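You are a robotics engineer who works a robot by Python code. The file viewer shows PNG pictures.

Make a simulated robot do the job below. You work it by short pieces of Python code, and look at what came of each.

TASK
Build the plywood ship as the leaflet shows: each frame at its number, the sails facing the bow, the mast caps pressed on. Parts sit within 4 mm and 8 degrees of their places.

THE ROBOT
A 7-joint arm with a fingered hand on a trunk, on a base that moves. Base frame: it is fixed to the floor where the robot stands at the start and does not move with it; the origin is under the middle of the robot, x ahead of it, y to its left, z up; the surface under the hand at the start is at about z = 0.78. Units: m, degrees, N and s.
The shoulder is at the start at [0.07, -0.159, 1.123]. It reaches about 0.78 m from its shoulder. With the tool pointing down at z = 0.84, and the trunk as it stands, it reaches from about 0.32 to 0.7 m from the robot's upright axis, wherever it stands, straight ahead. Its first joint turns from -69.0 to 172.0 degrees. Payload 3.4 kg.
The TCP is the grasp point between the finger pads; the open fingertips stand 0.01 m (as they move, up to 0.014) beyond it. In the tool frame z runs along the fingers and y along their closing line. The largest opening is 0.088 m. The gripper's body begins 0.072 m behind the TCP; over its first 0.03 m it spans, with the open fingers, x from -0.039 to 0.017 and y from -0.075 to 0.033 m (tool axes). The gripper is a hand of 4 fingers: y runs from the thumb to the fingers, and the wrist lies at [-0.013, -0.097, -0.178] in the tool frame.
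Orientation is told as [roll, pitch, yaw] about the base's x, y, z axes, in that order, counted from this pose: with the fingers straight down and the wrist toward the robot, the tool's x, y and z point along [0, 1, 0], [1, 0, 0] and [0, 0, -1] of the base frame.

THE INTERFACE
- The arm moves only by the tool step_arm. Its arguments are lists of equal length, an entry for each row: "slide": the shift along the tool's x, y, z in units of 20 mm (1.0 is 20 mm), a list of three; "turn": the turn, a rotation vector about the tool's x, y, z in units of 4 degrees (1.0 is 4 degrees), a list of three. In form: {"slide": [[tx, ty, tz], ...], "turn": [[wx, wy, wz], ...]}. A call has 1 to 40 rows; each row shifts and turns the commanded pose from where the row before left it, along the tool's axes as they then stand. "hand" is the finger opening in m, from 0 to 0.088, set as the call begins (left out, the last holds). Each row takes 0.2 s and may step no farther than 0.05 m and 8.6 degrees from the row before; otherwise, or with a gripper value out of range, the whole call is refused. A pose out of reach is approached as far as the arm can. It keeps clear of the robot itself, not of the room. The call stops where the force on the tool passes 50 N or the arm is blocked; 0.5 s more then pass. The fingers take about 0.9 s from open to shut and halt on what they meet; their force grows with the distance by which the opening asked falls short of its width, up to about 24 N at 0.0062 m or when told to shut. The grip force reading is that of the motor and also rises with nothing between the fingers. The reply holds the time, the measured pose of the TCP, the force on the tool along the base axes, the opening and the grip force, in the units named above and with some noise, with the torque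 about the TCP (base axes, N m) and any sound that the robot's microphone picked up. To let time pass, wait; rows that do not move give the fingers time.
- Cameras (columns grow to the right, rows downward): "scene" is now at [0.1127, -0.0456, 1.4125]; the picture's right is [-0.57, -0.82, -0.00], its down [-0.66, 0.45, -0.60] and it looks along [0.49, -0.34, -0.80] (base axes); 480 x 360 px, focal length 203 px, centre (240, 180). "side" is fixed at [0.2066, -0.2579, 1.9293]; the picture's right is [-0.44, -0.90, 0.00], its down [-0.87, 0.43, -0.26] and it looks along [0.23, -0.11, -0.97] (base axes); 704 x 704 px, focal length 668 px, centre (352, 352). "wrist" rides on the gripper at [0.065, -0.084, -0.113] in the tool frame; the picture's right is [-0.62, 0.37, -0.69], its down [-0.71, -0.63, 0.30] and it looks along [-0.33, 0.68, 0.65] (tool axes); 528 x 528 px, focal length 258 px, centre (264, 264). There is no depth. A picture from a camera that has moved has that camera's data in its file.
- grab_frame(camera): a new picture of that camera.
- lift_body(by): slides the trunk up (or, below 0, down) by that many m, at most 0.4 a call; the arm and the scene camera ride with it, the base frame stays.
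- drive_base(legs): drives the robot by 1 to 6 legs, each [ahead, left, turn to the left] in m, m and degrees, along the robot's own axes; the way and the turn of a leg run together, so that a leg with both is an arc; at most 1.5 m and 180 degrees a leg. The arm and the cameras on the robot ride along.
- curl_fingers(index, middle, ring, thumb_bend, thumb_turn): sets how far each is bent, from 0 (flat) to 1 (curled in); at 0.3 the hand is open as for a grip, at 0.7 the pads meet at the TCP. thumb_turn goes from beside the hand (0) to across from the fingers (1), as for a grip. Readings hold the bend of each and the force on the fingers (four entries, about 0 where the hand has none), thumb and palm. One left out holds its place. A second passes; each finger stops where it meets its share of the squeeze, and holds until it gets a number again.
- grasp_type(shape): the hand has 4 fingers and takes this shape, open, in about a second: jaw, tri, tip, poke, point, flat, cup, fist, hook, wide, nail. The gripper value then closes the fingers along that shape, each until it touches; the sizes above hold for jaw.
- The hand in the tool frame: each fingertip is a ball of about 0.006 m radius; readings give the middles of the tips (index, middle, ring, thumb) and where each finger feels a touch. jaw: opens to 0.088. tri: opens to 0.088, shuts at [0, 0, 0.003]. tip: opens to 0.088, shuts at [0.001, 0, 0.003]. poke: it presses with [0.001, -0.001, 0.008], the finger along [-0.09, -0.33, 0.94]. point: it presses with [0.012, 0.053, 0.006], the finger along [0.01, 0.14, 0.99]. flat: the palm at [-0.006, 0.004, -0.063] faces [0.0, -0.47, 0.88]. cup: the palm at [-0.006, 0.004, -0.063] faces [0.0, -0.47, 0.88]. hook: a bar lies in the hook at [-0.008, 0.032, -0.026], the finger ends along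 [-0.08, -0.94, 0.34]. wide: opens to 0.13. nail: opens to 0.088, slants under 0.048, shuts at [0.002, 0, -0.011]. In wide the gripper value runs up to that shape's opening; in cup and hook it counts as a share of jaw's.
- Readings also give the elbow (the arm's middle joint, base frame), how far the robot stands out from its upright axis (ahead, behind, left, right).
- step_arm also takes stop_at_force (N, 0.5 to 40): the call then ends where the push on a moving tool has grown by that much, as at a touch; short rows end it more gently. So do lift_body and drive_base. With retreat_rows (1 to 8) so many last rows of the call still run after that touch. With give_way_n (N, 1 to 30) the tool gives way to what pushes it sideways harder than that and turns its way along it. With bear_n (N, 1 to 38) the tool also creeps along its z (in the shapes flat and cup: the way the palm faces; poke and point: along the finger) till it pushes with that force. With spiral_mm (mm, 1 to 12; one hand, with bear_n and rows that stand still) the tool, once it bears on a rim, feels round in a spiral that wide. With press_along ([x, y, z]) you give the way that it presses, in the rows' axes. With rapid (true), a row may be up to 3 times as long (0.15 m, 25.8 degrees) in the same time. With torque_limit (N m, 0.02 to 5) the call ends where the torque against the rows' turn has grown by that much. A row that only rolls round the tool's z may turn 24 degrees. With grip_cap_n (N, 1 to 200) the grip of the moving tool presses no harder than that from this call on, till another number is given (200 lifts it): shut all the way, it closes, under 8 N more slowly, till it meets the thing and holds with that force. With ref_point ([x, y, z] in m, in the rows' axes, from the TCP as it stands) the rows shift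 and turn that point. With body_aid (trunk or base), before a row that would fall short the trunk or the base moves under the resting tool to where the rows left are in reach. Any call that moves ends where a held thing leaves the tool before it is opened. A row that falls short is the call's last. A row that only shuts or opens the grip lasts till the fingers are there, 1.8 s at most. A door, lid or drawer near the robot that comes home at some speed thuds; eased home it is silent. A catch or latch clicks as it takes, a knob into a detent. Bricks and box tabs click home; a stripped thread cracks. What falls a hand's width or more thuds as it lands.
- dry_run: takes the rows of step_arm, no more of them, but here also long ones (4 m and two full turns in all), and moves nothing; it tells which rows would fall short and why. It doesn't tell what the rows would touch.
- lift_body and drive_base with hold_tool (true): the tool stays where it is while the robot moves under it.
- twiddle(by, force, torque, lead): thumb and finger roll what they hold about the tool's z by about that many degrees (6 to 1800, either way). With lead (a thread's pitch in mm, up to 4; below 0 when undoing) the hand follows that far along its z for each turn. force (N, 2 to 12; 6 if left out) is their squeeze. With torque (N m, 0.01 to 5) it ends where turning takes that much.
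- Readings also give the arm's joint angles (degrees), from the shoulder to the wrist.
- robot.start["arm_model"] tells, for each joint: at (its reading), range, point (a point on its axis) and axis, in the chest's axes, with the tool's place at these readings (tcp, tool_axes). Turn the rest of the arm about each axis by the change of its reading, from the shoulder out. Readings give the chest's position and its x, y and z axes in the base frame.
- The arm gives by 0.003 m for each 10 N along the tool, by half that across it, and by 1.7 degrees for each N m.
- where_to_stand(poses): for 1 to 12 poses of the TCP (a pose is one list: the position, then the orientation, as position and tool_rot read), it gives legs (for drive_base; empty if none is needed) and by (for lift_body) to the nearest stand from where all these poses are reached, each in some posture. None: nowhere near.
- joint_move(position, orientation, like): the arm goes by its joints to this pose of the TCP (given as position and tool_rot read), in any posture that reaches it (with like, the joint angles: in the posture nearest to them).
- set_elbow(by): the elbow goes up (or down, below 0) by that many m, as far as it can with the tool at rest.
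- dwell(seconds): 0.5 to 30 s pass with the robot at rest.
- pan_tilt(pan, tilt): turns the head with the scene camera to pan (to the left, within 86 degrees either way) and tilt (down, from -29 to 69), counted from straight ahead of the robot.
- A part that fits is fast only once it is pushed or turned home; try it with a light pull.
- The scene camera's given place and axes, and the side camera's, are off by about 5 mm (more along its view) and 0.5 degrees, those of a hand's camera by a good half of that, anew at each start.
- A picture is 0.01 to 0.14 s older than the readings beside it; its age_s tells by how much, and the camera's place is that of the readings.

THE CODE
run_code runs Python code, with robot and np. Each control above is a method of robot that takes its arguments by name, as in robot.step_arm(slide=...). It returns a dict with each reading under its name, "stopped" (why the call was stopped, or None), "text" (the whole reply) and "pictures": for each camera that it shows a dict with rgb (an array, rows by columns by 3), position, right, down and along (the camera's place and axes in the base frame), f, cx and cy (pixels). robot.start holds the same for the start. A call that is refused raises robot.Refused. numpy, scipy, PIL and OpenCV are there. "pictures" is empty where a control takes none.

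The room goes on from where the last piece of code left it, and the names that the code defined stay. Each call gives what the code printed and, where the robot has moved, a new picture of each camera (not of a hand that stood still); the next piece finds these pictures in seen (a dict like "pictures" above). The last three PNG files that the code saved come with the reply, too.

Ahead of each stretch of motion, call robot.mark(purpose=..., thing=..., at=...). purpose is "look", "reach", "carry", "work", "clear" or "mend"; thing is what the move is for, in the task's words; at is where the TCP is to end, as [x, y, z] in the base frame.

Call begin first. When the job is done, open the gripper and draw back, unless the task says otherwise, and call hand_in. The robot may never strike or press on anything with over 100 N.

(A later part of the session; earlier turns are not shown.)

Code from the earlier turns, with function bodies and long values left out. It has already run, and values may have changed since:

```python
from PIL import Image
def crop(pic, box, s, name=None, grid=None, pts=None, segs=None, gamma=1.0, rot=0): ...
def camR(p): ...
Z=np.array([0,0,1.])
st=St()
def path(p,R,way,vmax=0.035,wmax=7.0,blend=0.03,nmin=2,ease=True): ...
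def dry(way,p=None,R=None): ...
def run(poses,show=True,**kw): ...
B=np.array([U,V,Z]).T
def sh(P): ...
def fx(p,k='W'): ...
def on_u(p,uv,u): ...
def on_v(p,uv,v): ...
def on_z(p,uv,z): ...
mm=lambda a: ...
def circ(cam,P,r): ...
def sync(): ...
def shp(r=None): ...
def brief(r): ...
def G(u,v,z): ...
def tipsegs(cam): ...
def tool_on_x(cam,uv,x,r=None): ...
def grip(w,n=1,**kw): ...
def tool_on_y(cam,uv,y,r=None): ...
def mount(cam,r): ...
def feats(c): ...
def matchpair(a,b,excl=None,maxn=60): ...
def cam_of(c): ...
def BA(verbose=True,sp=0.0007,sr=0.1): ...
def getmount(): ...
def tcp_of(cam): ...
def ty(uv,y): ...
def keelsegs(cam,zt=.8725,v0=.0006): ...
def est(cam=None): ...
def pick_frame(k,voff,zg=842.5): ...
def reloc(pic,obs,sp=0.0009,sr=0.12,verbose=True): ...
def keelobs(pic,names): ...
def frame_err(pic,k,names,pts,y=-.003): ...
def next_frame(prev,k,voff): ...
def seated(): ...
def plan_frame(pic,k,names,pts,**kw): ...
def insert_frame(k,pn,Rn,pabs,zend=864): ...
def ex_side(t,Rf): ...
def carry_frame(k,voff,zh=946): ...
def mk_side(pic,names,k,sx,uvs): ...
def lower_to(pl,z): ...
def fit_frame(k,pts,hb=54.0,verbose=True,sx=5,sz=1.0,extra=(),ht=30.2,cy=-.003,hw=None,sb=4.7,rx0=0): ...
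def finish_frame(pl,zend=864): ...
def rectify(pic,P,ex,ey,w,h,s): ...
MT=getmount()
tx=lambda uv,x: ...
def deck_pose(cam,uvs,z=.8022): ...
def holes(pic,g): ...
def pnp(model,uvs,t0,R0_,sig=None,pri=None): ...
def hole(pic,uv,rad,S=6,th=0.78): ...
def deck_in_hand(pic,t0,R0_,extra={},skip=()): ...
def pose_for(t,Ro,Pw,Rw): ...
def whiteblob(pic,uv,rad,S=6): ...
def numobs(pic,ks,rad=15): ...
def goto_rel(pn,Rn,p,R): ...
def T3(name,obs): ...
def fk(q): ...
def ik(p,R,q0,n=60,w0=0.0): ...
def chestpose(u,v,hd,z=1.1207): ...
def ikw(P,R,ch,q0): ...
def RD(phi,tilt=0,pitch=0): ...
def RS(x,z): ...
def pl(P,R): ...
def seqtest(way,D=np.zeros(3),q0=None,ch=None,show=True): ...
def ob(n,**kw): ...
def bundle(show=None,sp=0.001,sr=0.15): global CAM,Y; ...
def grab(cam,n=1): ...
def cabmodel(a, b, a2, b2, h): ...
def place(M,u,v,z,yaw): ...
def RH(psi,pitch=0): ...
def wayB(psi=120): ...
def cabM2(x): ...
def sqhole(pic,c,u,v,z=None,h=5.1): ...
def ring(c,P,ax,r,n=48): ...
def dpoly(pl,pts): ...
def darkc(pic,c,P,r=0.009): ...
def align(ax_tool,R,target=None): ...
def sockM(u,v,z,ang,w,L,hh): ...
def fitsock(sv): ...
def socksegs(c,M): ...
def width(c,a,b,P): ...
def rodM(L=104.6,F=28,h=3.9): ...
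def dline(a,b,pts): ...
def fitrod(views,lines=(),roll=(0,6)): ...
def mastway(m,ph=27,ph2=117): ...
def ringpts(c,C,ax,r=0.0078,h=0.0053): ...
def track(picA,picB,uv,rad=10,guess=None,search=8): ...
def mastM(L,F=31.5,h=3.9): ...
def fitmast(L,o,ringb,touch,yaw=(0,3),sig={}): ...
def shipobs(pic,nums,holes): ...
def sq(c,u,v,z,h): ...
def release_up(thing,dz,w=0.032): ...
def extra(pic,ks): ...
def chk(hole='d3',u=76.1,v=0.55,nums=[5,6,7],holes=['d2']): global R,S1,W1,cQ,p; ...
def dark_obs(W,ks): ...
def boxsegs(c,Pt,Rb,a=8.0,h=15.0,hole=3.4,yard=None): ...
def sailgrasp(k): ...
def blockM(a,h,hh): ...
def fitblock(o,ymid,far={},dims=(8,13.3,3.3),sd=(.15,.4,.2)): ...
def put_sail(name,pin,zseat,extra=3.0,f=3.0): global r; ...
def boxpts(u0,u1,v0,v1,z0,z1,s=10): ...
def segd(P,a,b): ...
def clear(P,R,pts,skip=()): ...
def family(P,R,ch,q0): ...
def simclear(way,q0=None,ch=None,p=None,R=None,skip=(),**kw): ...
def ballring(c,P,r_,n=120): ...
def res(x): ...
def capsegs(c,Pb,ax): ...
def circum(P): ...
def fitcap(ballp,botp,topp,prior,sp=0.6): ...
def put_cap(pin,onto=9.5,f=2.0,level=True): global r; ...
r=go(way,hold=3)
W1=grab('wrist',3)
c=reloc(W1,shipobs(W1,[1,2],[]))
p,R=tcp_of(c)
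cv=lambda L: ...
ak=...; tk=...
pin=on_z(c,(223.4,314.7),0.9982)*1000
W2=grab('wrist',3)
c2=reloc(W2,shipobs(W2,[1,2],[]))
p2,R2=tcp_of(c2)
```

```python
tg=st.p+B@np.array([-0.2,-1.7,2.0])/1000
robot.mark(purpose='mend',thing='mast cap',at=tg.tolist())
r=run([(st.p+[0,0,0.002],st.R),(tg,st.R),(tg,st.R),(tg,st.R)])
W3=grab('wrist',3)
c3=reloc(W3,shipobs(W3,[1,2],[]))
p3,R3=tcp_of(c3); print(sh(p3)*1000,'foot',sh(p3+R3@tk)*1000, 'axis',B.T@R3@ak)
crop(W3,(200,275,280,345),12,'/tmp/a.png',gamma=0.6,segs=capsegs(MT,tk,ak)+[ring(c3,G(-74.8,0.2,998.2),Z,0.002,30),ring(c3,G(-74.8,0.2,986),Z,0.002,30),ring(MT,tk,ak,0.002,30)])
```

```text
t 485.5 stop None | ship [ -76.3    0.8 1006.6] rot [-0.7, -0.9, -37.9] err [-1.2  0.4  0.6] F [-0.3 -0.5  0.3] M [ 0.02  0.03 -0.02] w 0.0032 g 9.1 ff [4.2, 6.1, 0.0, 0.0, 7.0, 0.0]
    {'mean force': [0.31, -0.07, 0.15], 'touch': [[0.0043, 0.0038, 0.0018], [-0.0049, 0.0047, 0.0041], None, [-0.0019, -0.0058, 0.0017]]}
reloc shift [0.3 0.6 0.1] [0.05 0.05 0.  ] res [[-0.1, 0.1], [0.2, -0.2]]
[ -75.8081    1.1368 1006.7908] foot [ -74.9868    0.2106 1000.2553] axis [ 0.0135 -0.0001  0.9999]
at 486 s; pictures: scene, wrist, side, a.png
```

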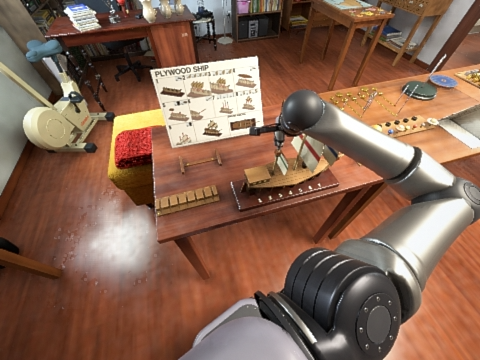

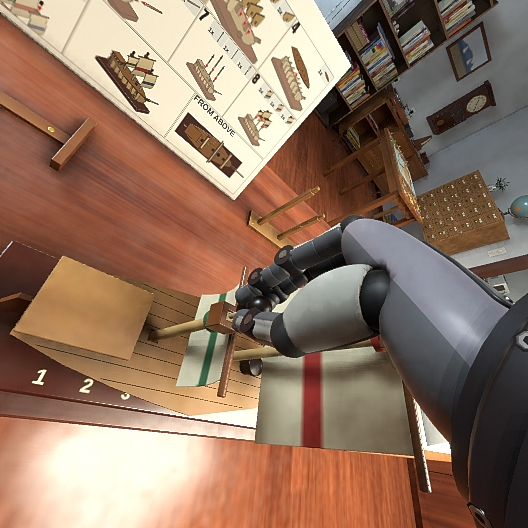

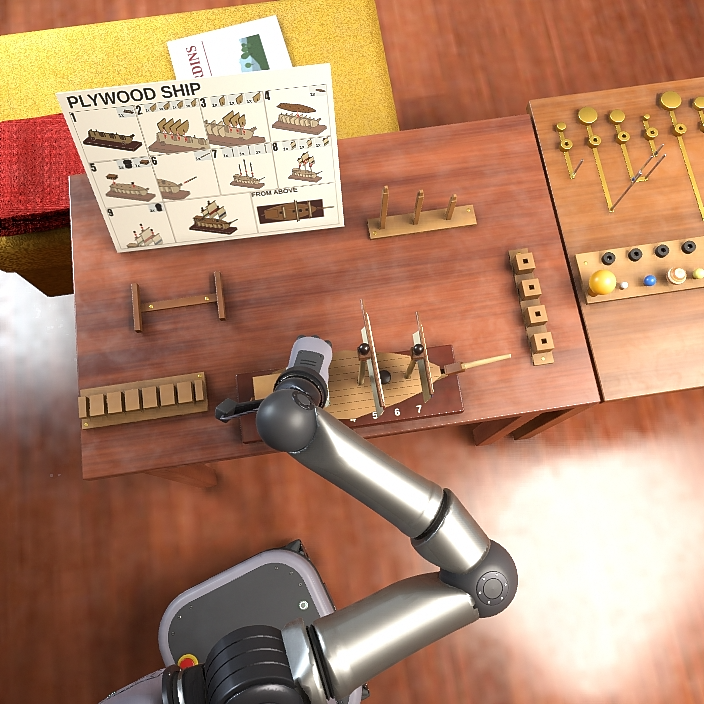

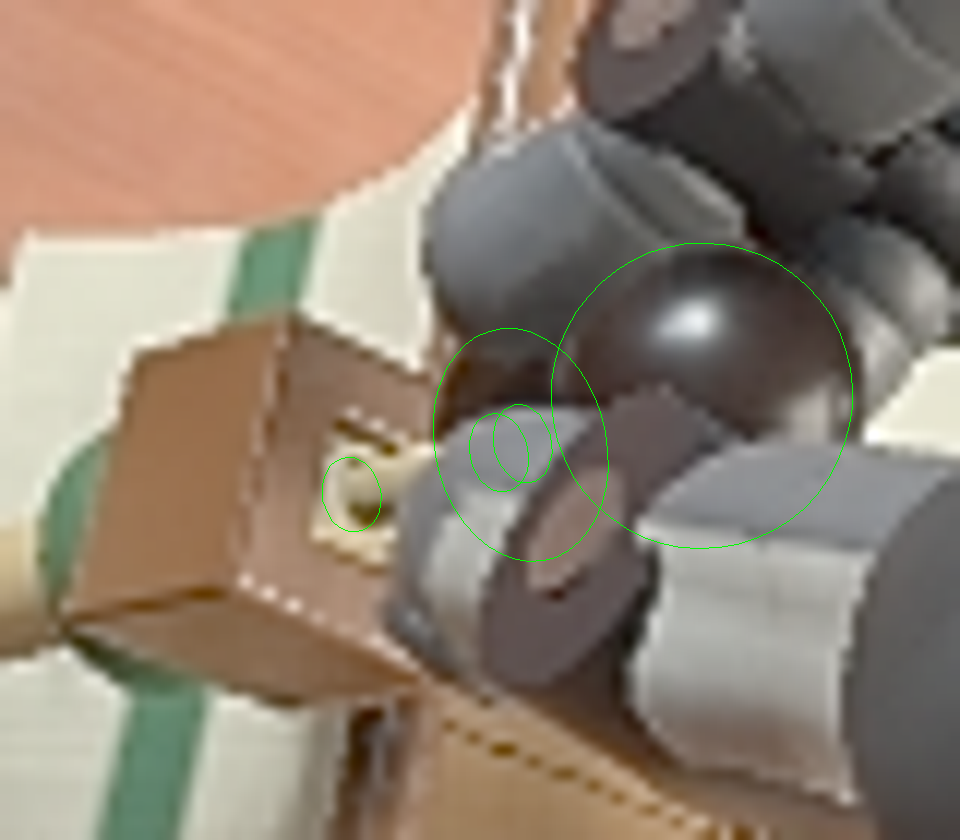

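```python
print(np.array(r['fingertips'])*1000, circum(np.array(r['fingertips'])[[0,1,3]]*1000))
p0=st.p.copy()
rows=[(p0-[0,0,d/1000],st.R) for d in (2,4,6,8,10,12)]
robot.mark(purpose='carry',thing='mast cap',at=rows[-1][0].tolist())
r=run(rows,stop_at_force=2.5)
print(np.array(r['fingertips'])*1000, circum(np.array(r['fingertips'])[[0,1,3]]*1000))
W4=grab('wrist',3)
c4=reloc(W4,shipobs(W4,[1,2],[]))
p4,R4=tcp_of(c4); print(sh(p4)*1000,'foot',sh(p4+R4@tk)*1000, 'axis',B.T@R4@ak)
crop(W4,(200,275,280,345),12,'/tmp/a.png',gamma=0.6,segs=capsegs(MT,tk,ak))
```

```text
[[  6.8   4.3   3.5]
 [ -7.2   7.1   3.1]
 [-21.   -2.8 -55.2]
 [  1.1  -8.8   1.8]] (array([-1.3305,  0.0476]), np.float64(9.175372770597487))
t 487.7 stop stopped in row 6: the force on the tool changed by as much as was asked; the commanded pose now lies on the row's line, as far along as the tool got | ship [-74.3   1.8 996.1] rot [-0.8, -1.0, -38.0] err [0. 0. 0.] F [-0.5 -0.6 -0.4] M [ 0.03 -0.    0.01] w 0.0039 g 8.8 ff [2.9, 5.1, 0.0, 0.1, 6.9, 0.1]
    {'touch': [[0.0038, 0.0022, 0.002], [-0.0048, 0.0036, 0.0047], None, [-0.001, -0.0059, 0.0021]], 'heard': 'snap', 'stopped in row 6': "the force on the tool changed by as much as was asked; the commanded pose now lies on the row's line, as far along as the tool got"}
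[[  6.7   2.9   3.5]
 [ -8.3   5.5   2.5]
 [-21.   -2.8 -55.2]
 [  1.1  -8.8   1.8]] (array([-1.5843, -0.325 ]), np.float64(8.889936751359288))
reloc shift [-0.5 -0.4 -0.1] [-0.02 -0.06  0.  ] res [[-0.1, 0.1], [0.0, -0.1]]
[-74.7036   2.1161 996.0639] foot [-73.8864   1.1653 989.5314] axis [0.0138 0.0034 0.9999]
at 488 s; pictures: scene, wrist, side, a.png
```

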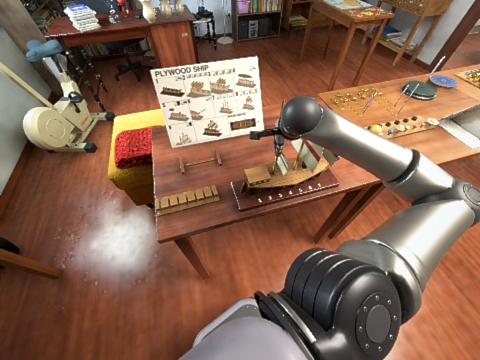

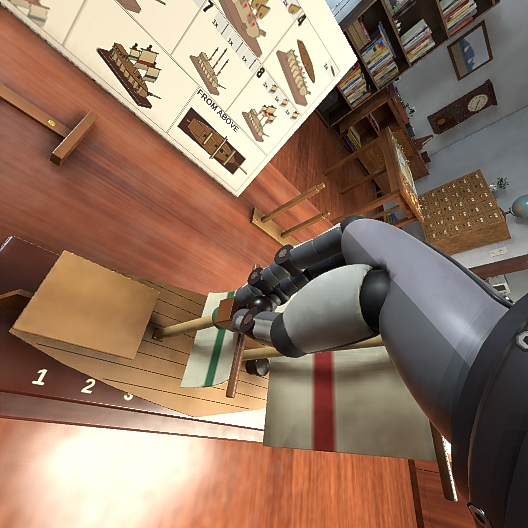

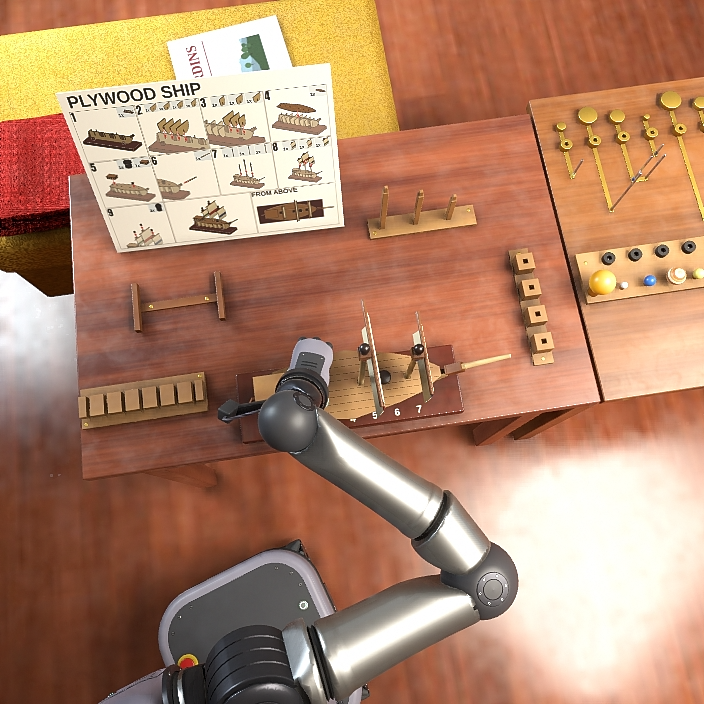

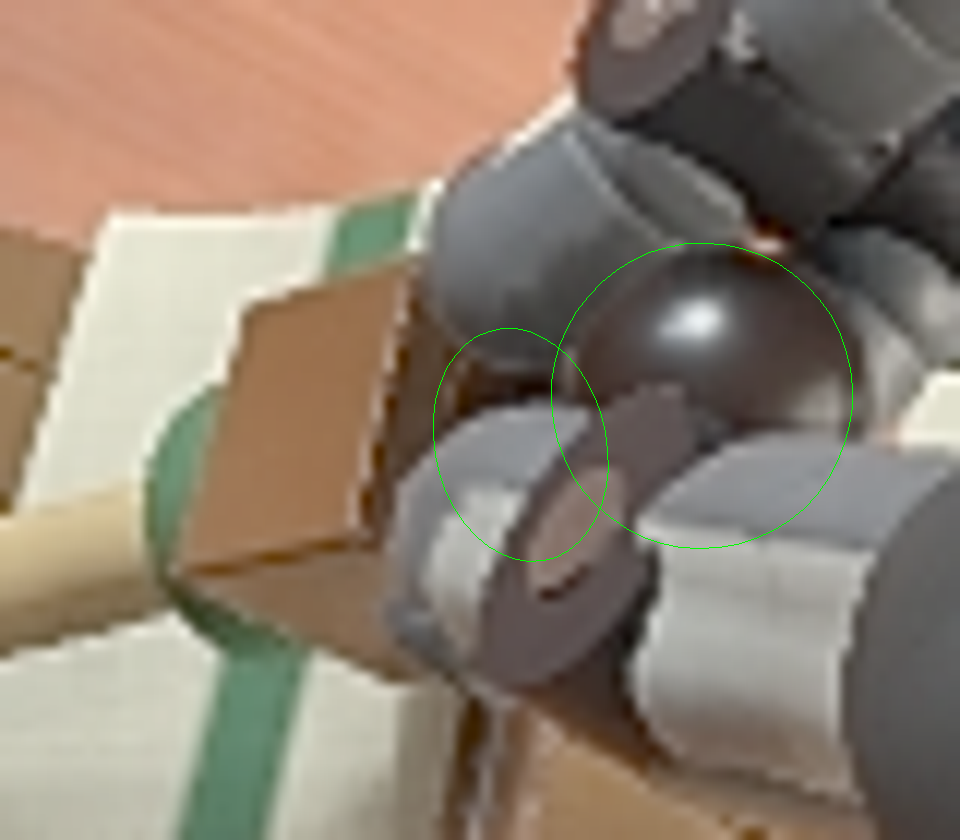

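```python
print('block',[ (on_z(c4,q,0.986)*1000).round(1) for q in cv([(415,255),(362,527)])])
p0=st.p.copy()
rows=[(p0-[0,0,d/1000],st.R) for d in (1,2,2.5)]
robot.mark(purpose='work',thing='mast cap',at=rows[-1][0].tolist())
r=run(rows,stop_at_force=6)
W5=grab('wrist',3)
c5=reloc(W5,shipobs(W5,[1,2],[]))
p5,R5=tcp_of(c5); print(sh(p5)*1000,'foot',sh(p5+R5@tk)*1000)
print(np.array(r['fingertips'])*1000, circum(np.array(r['fingertips'])[[0,1,3]]*1000))
crop(W5,(200,275,280,345),12,'/tmp/a.png',gamma=0.6,segs=capsegs(MT,tk,ak))
```

```text
block [array([-80.3,   9.9, 986. ]), array([-80.1,  -4.9, 986. ])]
t 488.5 stop None | ship [-75.5   1.1 995.3] rot [-0.7, -0.9, -37.9] err [-1.1 -0.7  1.7] F [0.9 0.3 2.1] M [ 0.01 -0.03  0.02] w 0.0044 g 8.7 ff [3.1, 6.2, 0.1, 0.1, 7.6, 0.1]
    {'touch': [[0.0038, 0.0022, 0.002], [-0.0049, 0.0045, 0.0063], None, [-0.001, -0.0062, 0.0017]]}
reloc shift [-0.8  0.5 -0.1] [ 0.05 -0.05  0.05] res [[-0.1, -0.0], [-0.1, -0.2]]
[-75.4313   0.5357 995.5169] foot [-74.5983  -0.3792 988.9813]
[[  7.3   2.9   1.8]
 [ -8.4   6.2   1.8]
 [-21.   -2.8 -55.2]
 [  1.1  -8.8   1.8]] (array([-1.4924,  0.0665]), np.float64(9.237696346040055))
at 489 s; pictures: scene, wrist, side, a.png
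```

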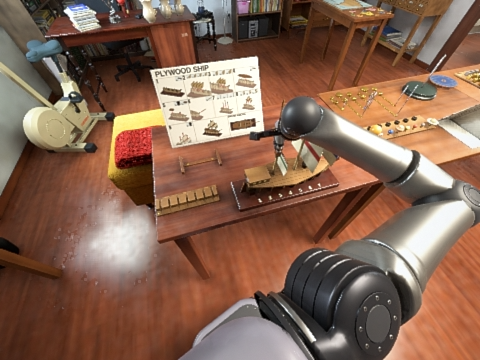

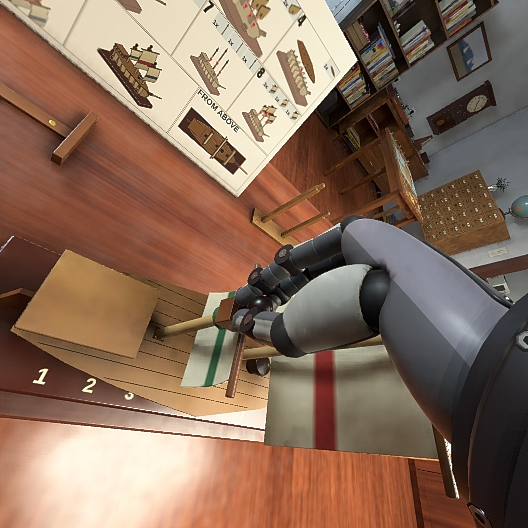

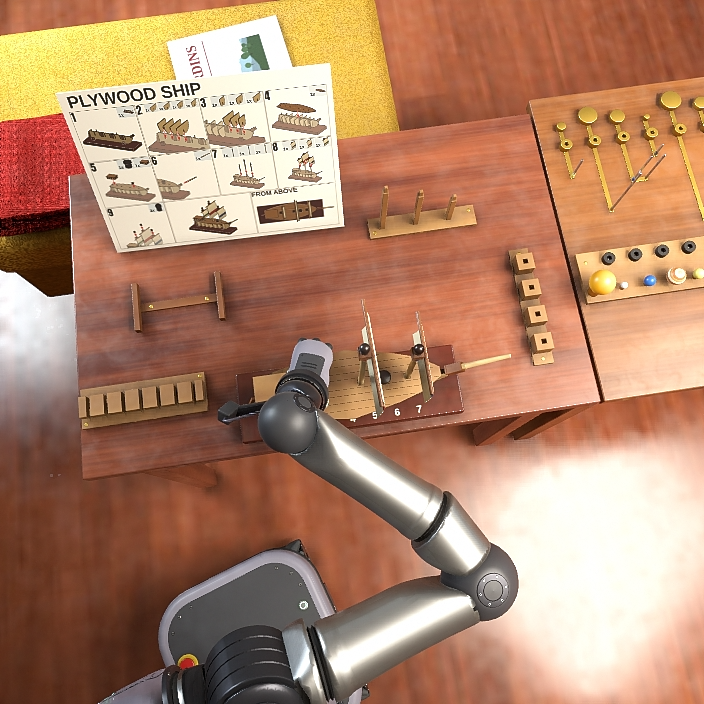

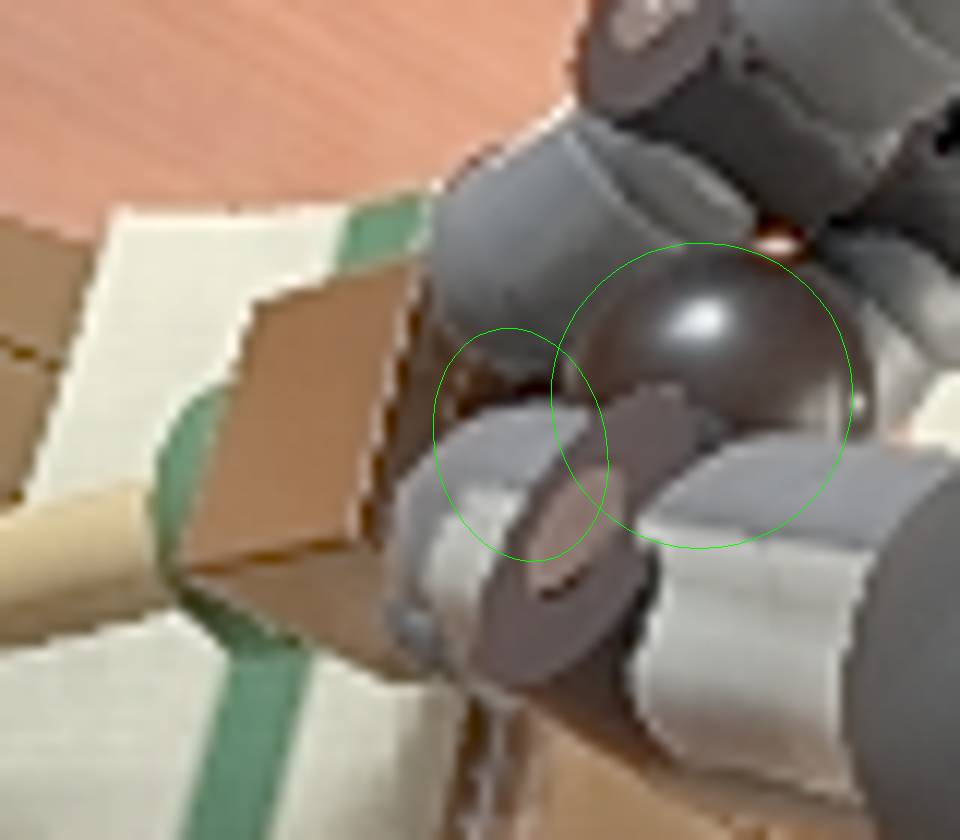

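```python
p0=st.p.copy(); zlow=p0[2]
d=B@np.array([-1.2,0.0,0])/1000
rows=[(p0+d*s+[0,0,h/1000],st.R) for s,h in ((0.4,2.5),(0.8,5),(1,6.5),(1,6.5),(1,6.5))]
robot.mark(purpose='work',thing='mast cap',at=rows[-1][0].tolist())
r=run(rows,stop_at_force=3.5)
W6=grab('wrist',3)
c6=reloc(W6,shipobs(W6,[1,2],[]))
p6,R6=tcp_of(c6); print(sh(p6)*1000,'foot',sh(p6+R6@tk)*1000)
crop(W6,(200,275,280,345),12,'/tmp/a.png',gamma=0.6,segs=capsegs(MT,tk,ak))
```

```text
t 489.7 stop None | ship [-76.5   1.1 999.5] rot [-0.8, -0.9, -37.8] err [-1.  -0.6 -0.6] F [0.3 0.5 0.3] M [ 0.01 -0.04 -0.02] w 0.0044 g 9.5 ff [2.7, 6.3, 0.1, 0.1, 7.3, 0.0]
    {'mean force': [-0.11, 0.1, -0.35], 'touch': [[0.0049, 0.0035, 0.0022], [-0.0061, 0.0039, 0.0058], None, [-0.0015, -0.0064, 0.0014]]}
reloc shift [0.4 0.5 0.1] [0.04 0.05 0.  ] res [[0.0, -0.0], [0.1, -0.1]]
[-76.134    0.4976 999.95  ] foot [-75.3048  -0.4319 993.416 ]
at 490 s; pictures: scene, wrist, side, a.png
```

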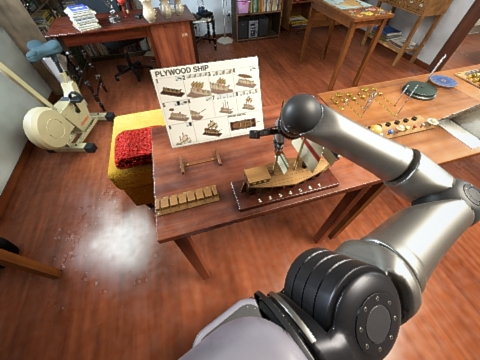

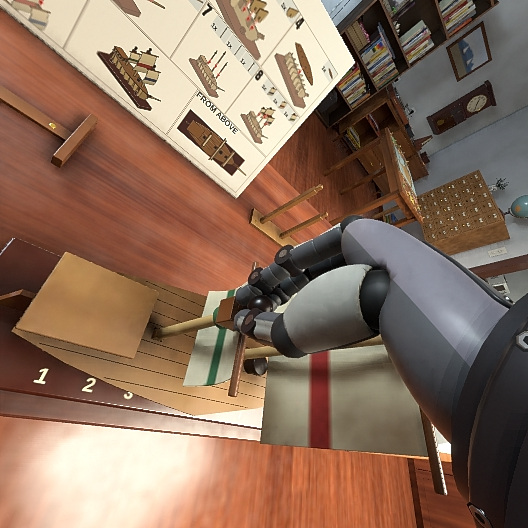

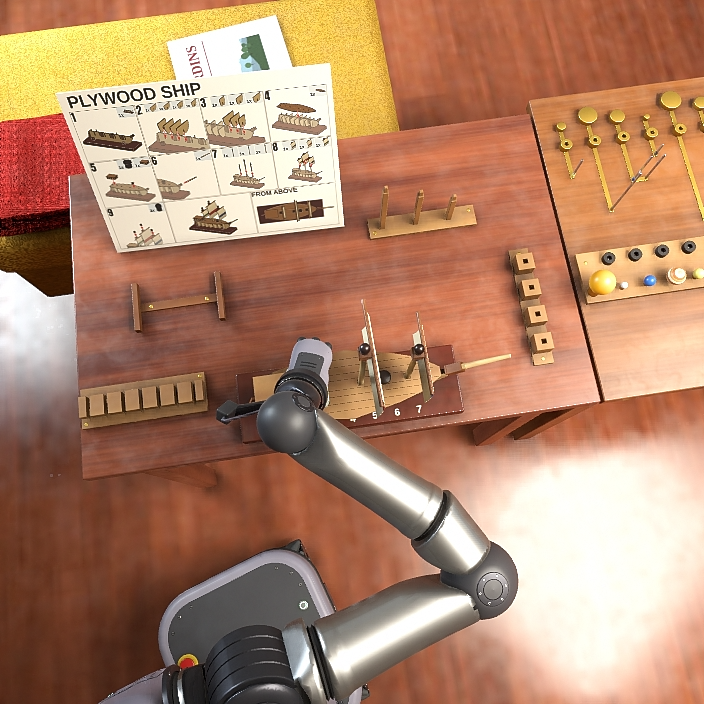

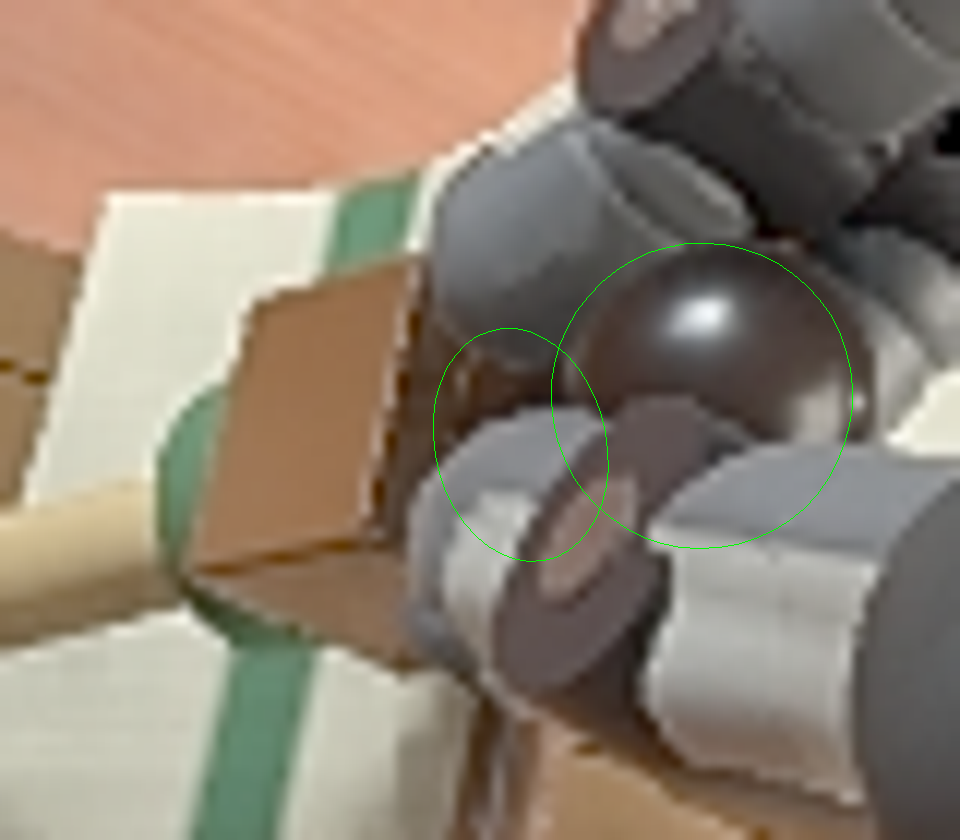

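```python
p0=st.p.copy()
d=B@np.array([-0.3,0.4,0])/1000
rows=[(p0+d*s-[0,0,h/1000],st.R) for s,h in ((0.5,2),(1,4),(1,5.6),(1,5.6),(1,5.6))]
robot.mark(purpose='work',thing='mast cap',at=rows[-1][0].tolist())
r=run(rows,stop_at_force=4)
W7=grab('wrist',3)
c7=reloc(W7,shipobs(W7,[1,2],[]))
p7,R7=tcp_of(c7); print(sh(p7)*1000,'foot',sh(p7+R7@tk)*1000)
crop(W7,(200,275,280,345),12,'/tmp/a.png',gamma=0.6,segs=capsegs(MT,tk,ak))
```

```text
t 490.9 stop None | ship [-75.6   1.  995.9] rot [-0.7, -1.0, -37.9] err [ 0.3 -1.1  1.4] F [0.5 0.3 1.7] M [ 0.02 -0.06  0.01] w 0.0044 g 8.8 ff [2.8, 6.5, 0.0, 0.0, 7.4, 0.1]
    {'mean force': [0.14, -0.5, 1.22], 'touch': [[0.0048, 0.0024, 0.0021], [-0.0054, 0.0042, 0.0063], None, [-0.0006, -0.0056, 0.0021]]}
reloc shift [-0.6  0.  -0.1] [ 0.01 -0.05  0.02] res [[-0.1, 0.0], [-0.0, -0.1]]
[-76.1524   1.0808 995.9825] foot [-75.3248   0.1564 989.4476]
at 491 s; pictures: scene, wrist, side, a.png
```

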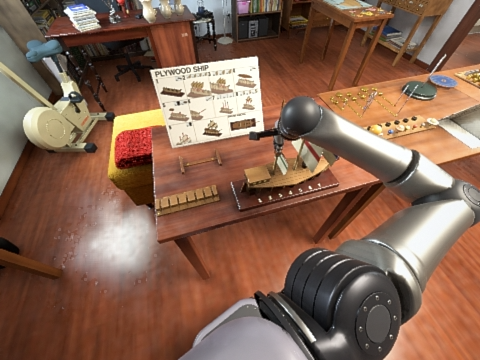

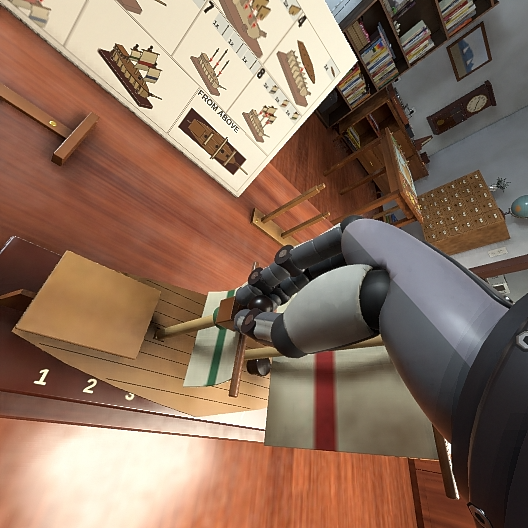

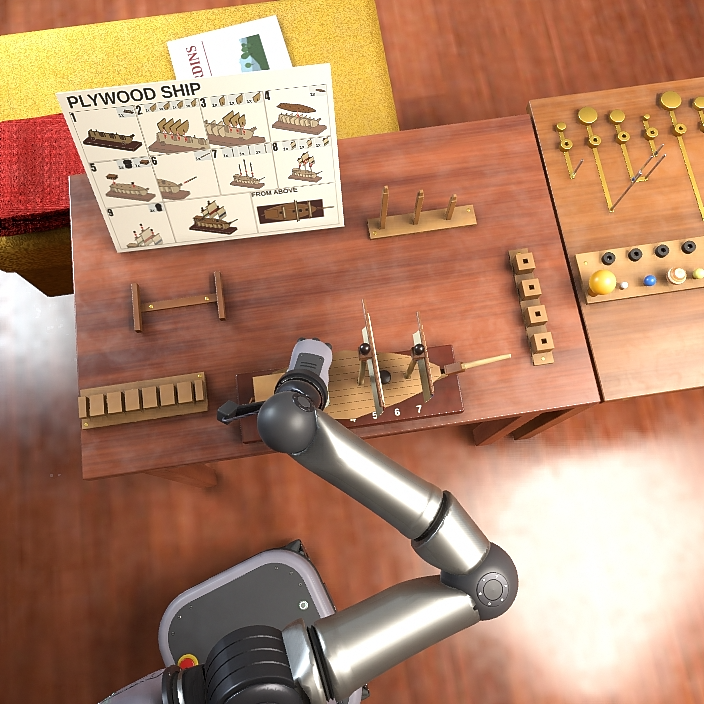

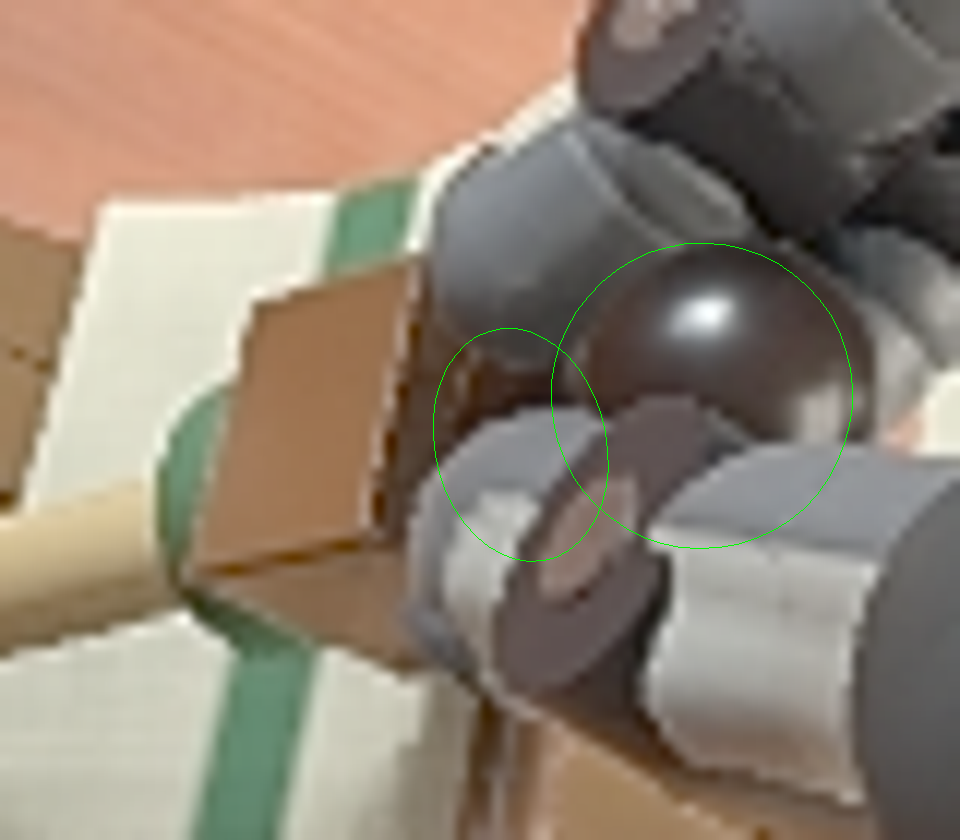

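```python
a=crop(W1,(160,250,280,410),6,grid=10,gamma=0.8); b=crop(W7,(160,250,280,410),6,grid=10,gamma=0.8)
im=Image.new('RGB',(a.width*2,a.height)); im.paste(a,(0,0)); im.paste(b,(a.width,0)); im.save('/tmp/a.png')
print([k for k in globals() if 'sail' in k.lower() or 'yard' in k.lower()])
```

```text
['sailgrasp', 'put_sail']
at 491 s; pictures: a.png
```

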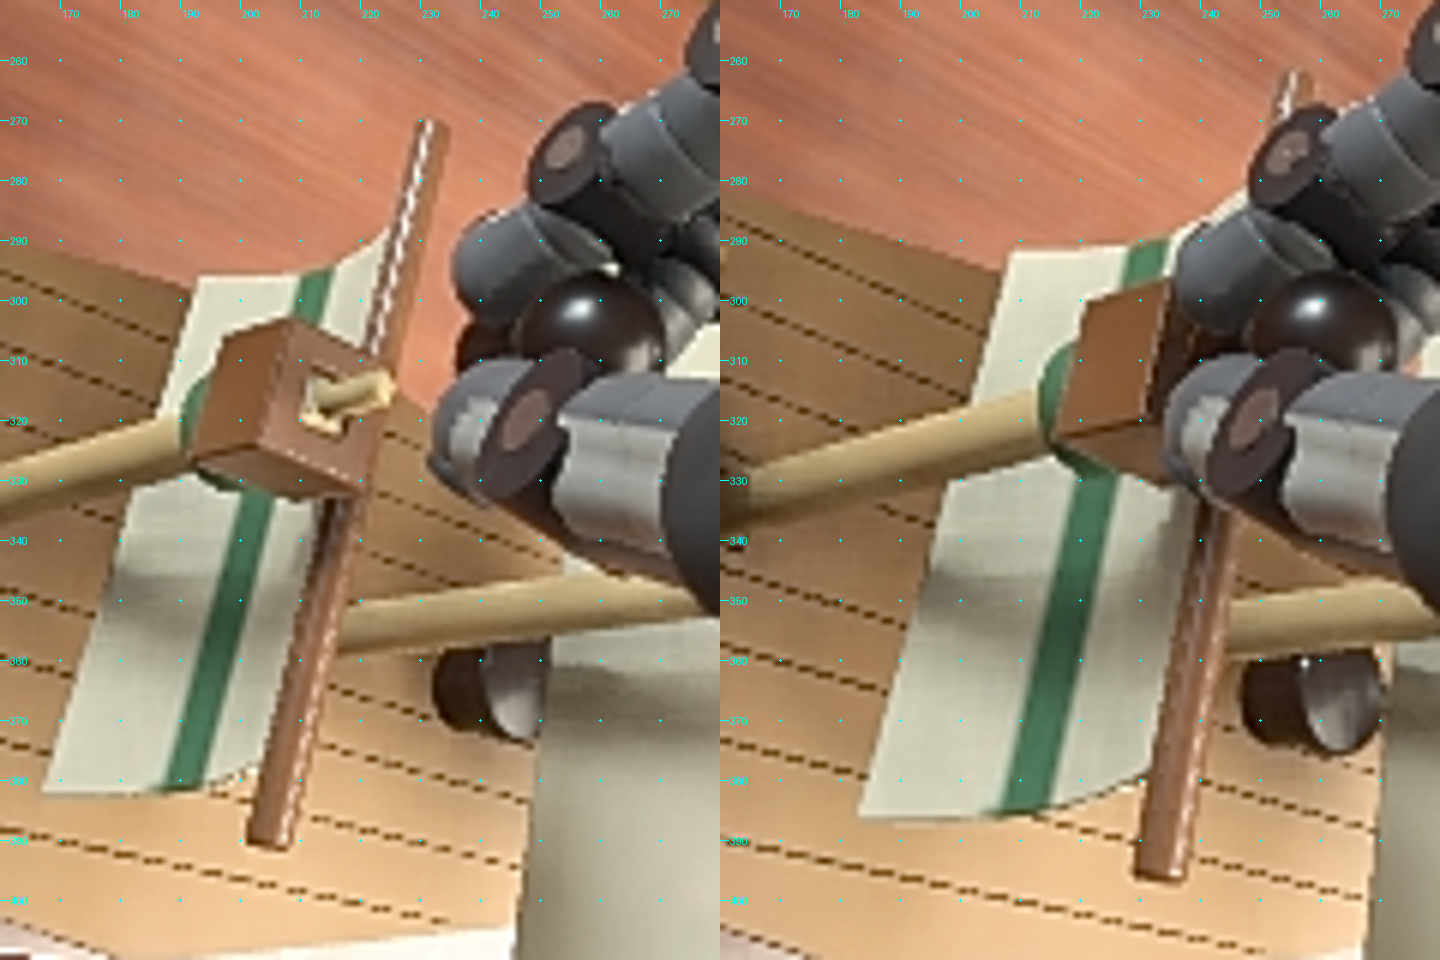

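```python
for zz in (0.978,0.981,0.984):
    for nm,cc,e in (('before',c,[(160+433/6,250+121/6),(160+270/6,250+845/6)]),('after',c7,[(160+(1297-720)/6,250+72/6),(160+(1161-720)/6,250+878/6)])):
        a_,b_=[on_z(cc,q,zz)*1000 for q in e]; d=a_-b_
        print(zz,nm,a_.round(1),b_.round(1),'mid',((a_+b_)/2).round(1),'yaw',np.degrees(np.arctan2(-d[0],d[1])).round(1),'len',np.linalg.norm(d).round(1))
print('block',[ (on_z(c7,q,0.986)*1000).round(1) for q in cv([(418,257),(367,530)])])
```

```text
0.978 before [-63.2  47.9 978. ] [-62.8 -44.5 978. ] mid [-63.    1.7 978. ] yaw 0.3 len 92.4
0.978 after [-63.   48.1 978. ] [-62.9 -44.5 978. ] mid [-62.9   1.8 978. ] yaw 0.0 len 92.6
0.981 before [-65.1  46.  981. ] [-64.7 -44.8 981. ] mid [-64.9   0.6 981. ] yaw 0.3 len 90.7
0.981 after [-65.4  45.6 981. ] [-65.3 -44.8 981. ] mid [-65.3   0.4 981. ] yaw 0.0 len 90.5
0.984 before [-67.  44. 984.] [-66.6 -45.1 984. ] mid [-66.8  -0.5 984. ] yaw 0.3 len 89.0
0.984 after [-67.8  43.2 984. ] [-67.7 -45.2 984. ] mid [-67.7  -1.  984. ] yaw 0.0 len 88.3
block [array([-81.6,   8.8, 986. ]), array([-81.3,  -6. , 986. ])]
at 491 s; pictures: none, as the robot has not moved
```

```python
way=[(st.p+[0,0,0.05],st.R),(G(-200,-20,1075),st.R)]
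print(dry(way)); print(simclear(way,skip=('hull',)))
```

```text
every row is in reach
fingertips at the last pose, as now bent (base frame): [[0.452, -0.17, 1.072], [0.445, -0.184, 1.073], [0.429, -0.186, 1.13], [0.437, -0.168, 1.073]]
{'stopped': None, 'text': 'every row is in reach\nfingertips at the last pose, as now bent (base frame): [[0.452, -0.17, 1.072], [0.445, -0.184, 1.073], [0.429, -0.186, 1.13], [0.437, -0.168, 1.073]]', 'every row is in reach': '', 'fingertips at the last pose, as now bent (base frame)': [[0.452, -0.17, 1.072], [0.445, -0.184, 1.073], [0.429, -0.186, 1.13], [0.437, -0.168, 1.073]], 'pictures': {}}
worst (4, 'fing', 'sailg', [-76.0, 2.0, 1001.0]) end q [133.  73.  72. 130.  76. 102. -93.] 0.1 elbow [  45. -215. 1187.]
[133.078   73.422   72.2523 130.3458  75.7812 102.097  -92.6558]
at 491 s; pictures: scene, wrist, side
```

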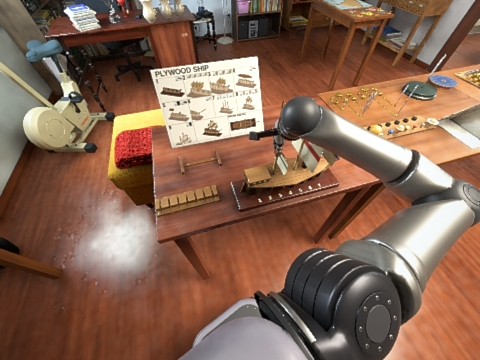

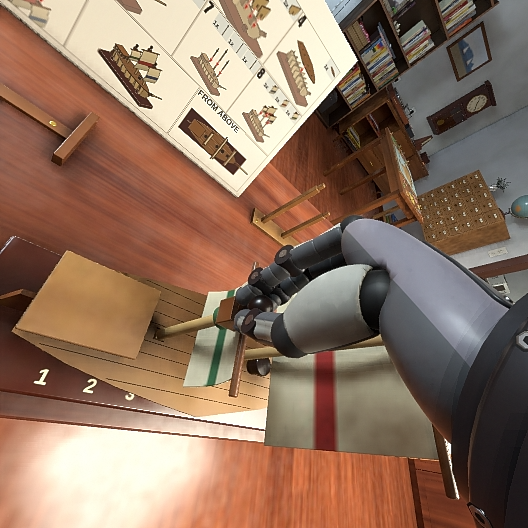

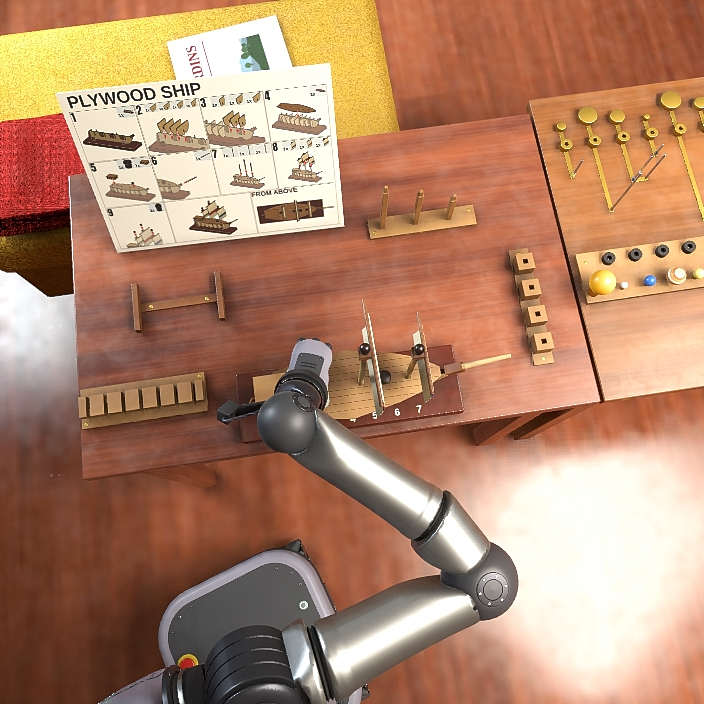

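```python
p0=st.p.copy()
way=[(p0+[0,0,0.055],st.R),(G(-200,-20,1080),st.R)]
robot.mark(purpose='clear',thing='mast cap',at=way[-1][0].tolist())
ps=[(p0,st.R)]*2+path(p0,st.R,way,0.028,7.0,0.02,2)
r=run(ps,hand=0.027)
W8=grab('wrist',4); S8=grab('side',4); C8=grab('scene',4)
crop(W8,(150,230,420,500),4,'/tmp/a.png',gamma=0.8)
crop(S8,(220,270,540,460),4,'/tmp/b.png',gamma=0.9)
crop(C8,(210,90,380,220),7,'/tmp/c.png',gamma=0.9)
```

```text
t 494.4 stop None | ship [-201.6  -20.9 1078.8] rot [-0.8, -0.9, -37.9] err [-1.6 -0.9 -1.2] F [-0.3  0.4  0.1] M [ 0.   -0.01  0.  ] w 0.0283 g 0.2 ff [0.0, 0.0, 0.0, 0.0, 0.0, 0.0]
at 494 s; pictures: scene, wrist, side, a.png, b.png, c.png
```

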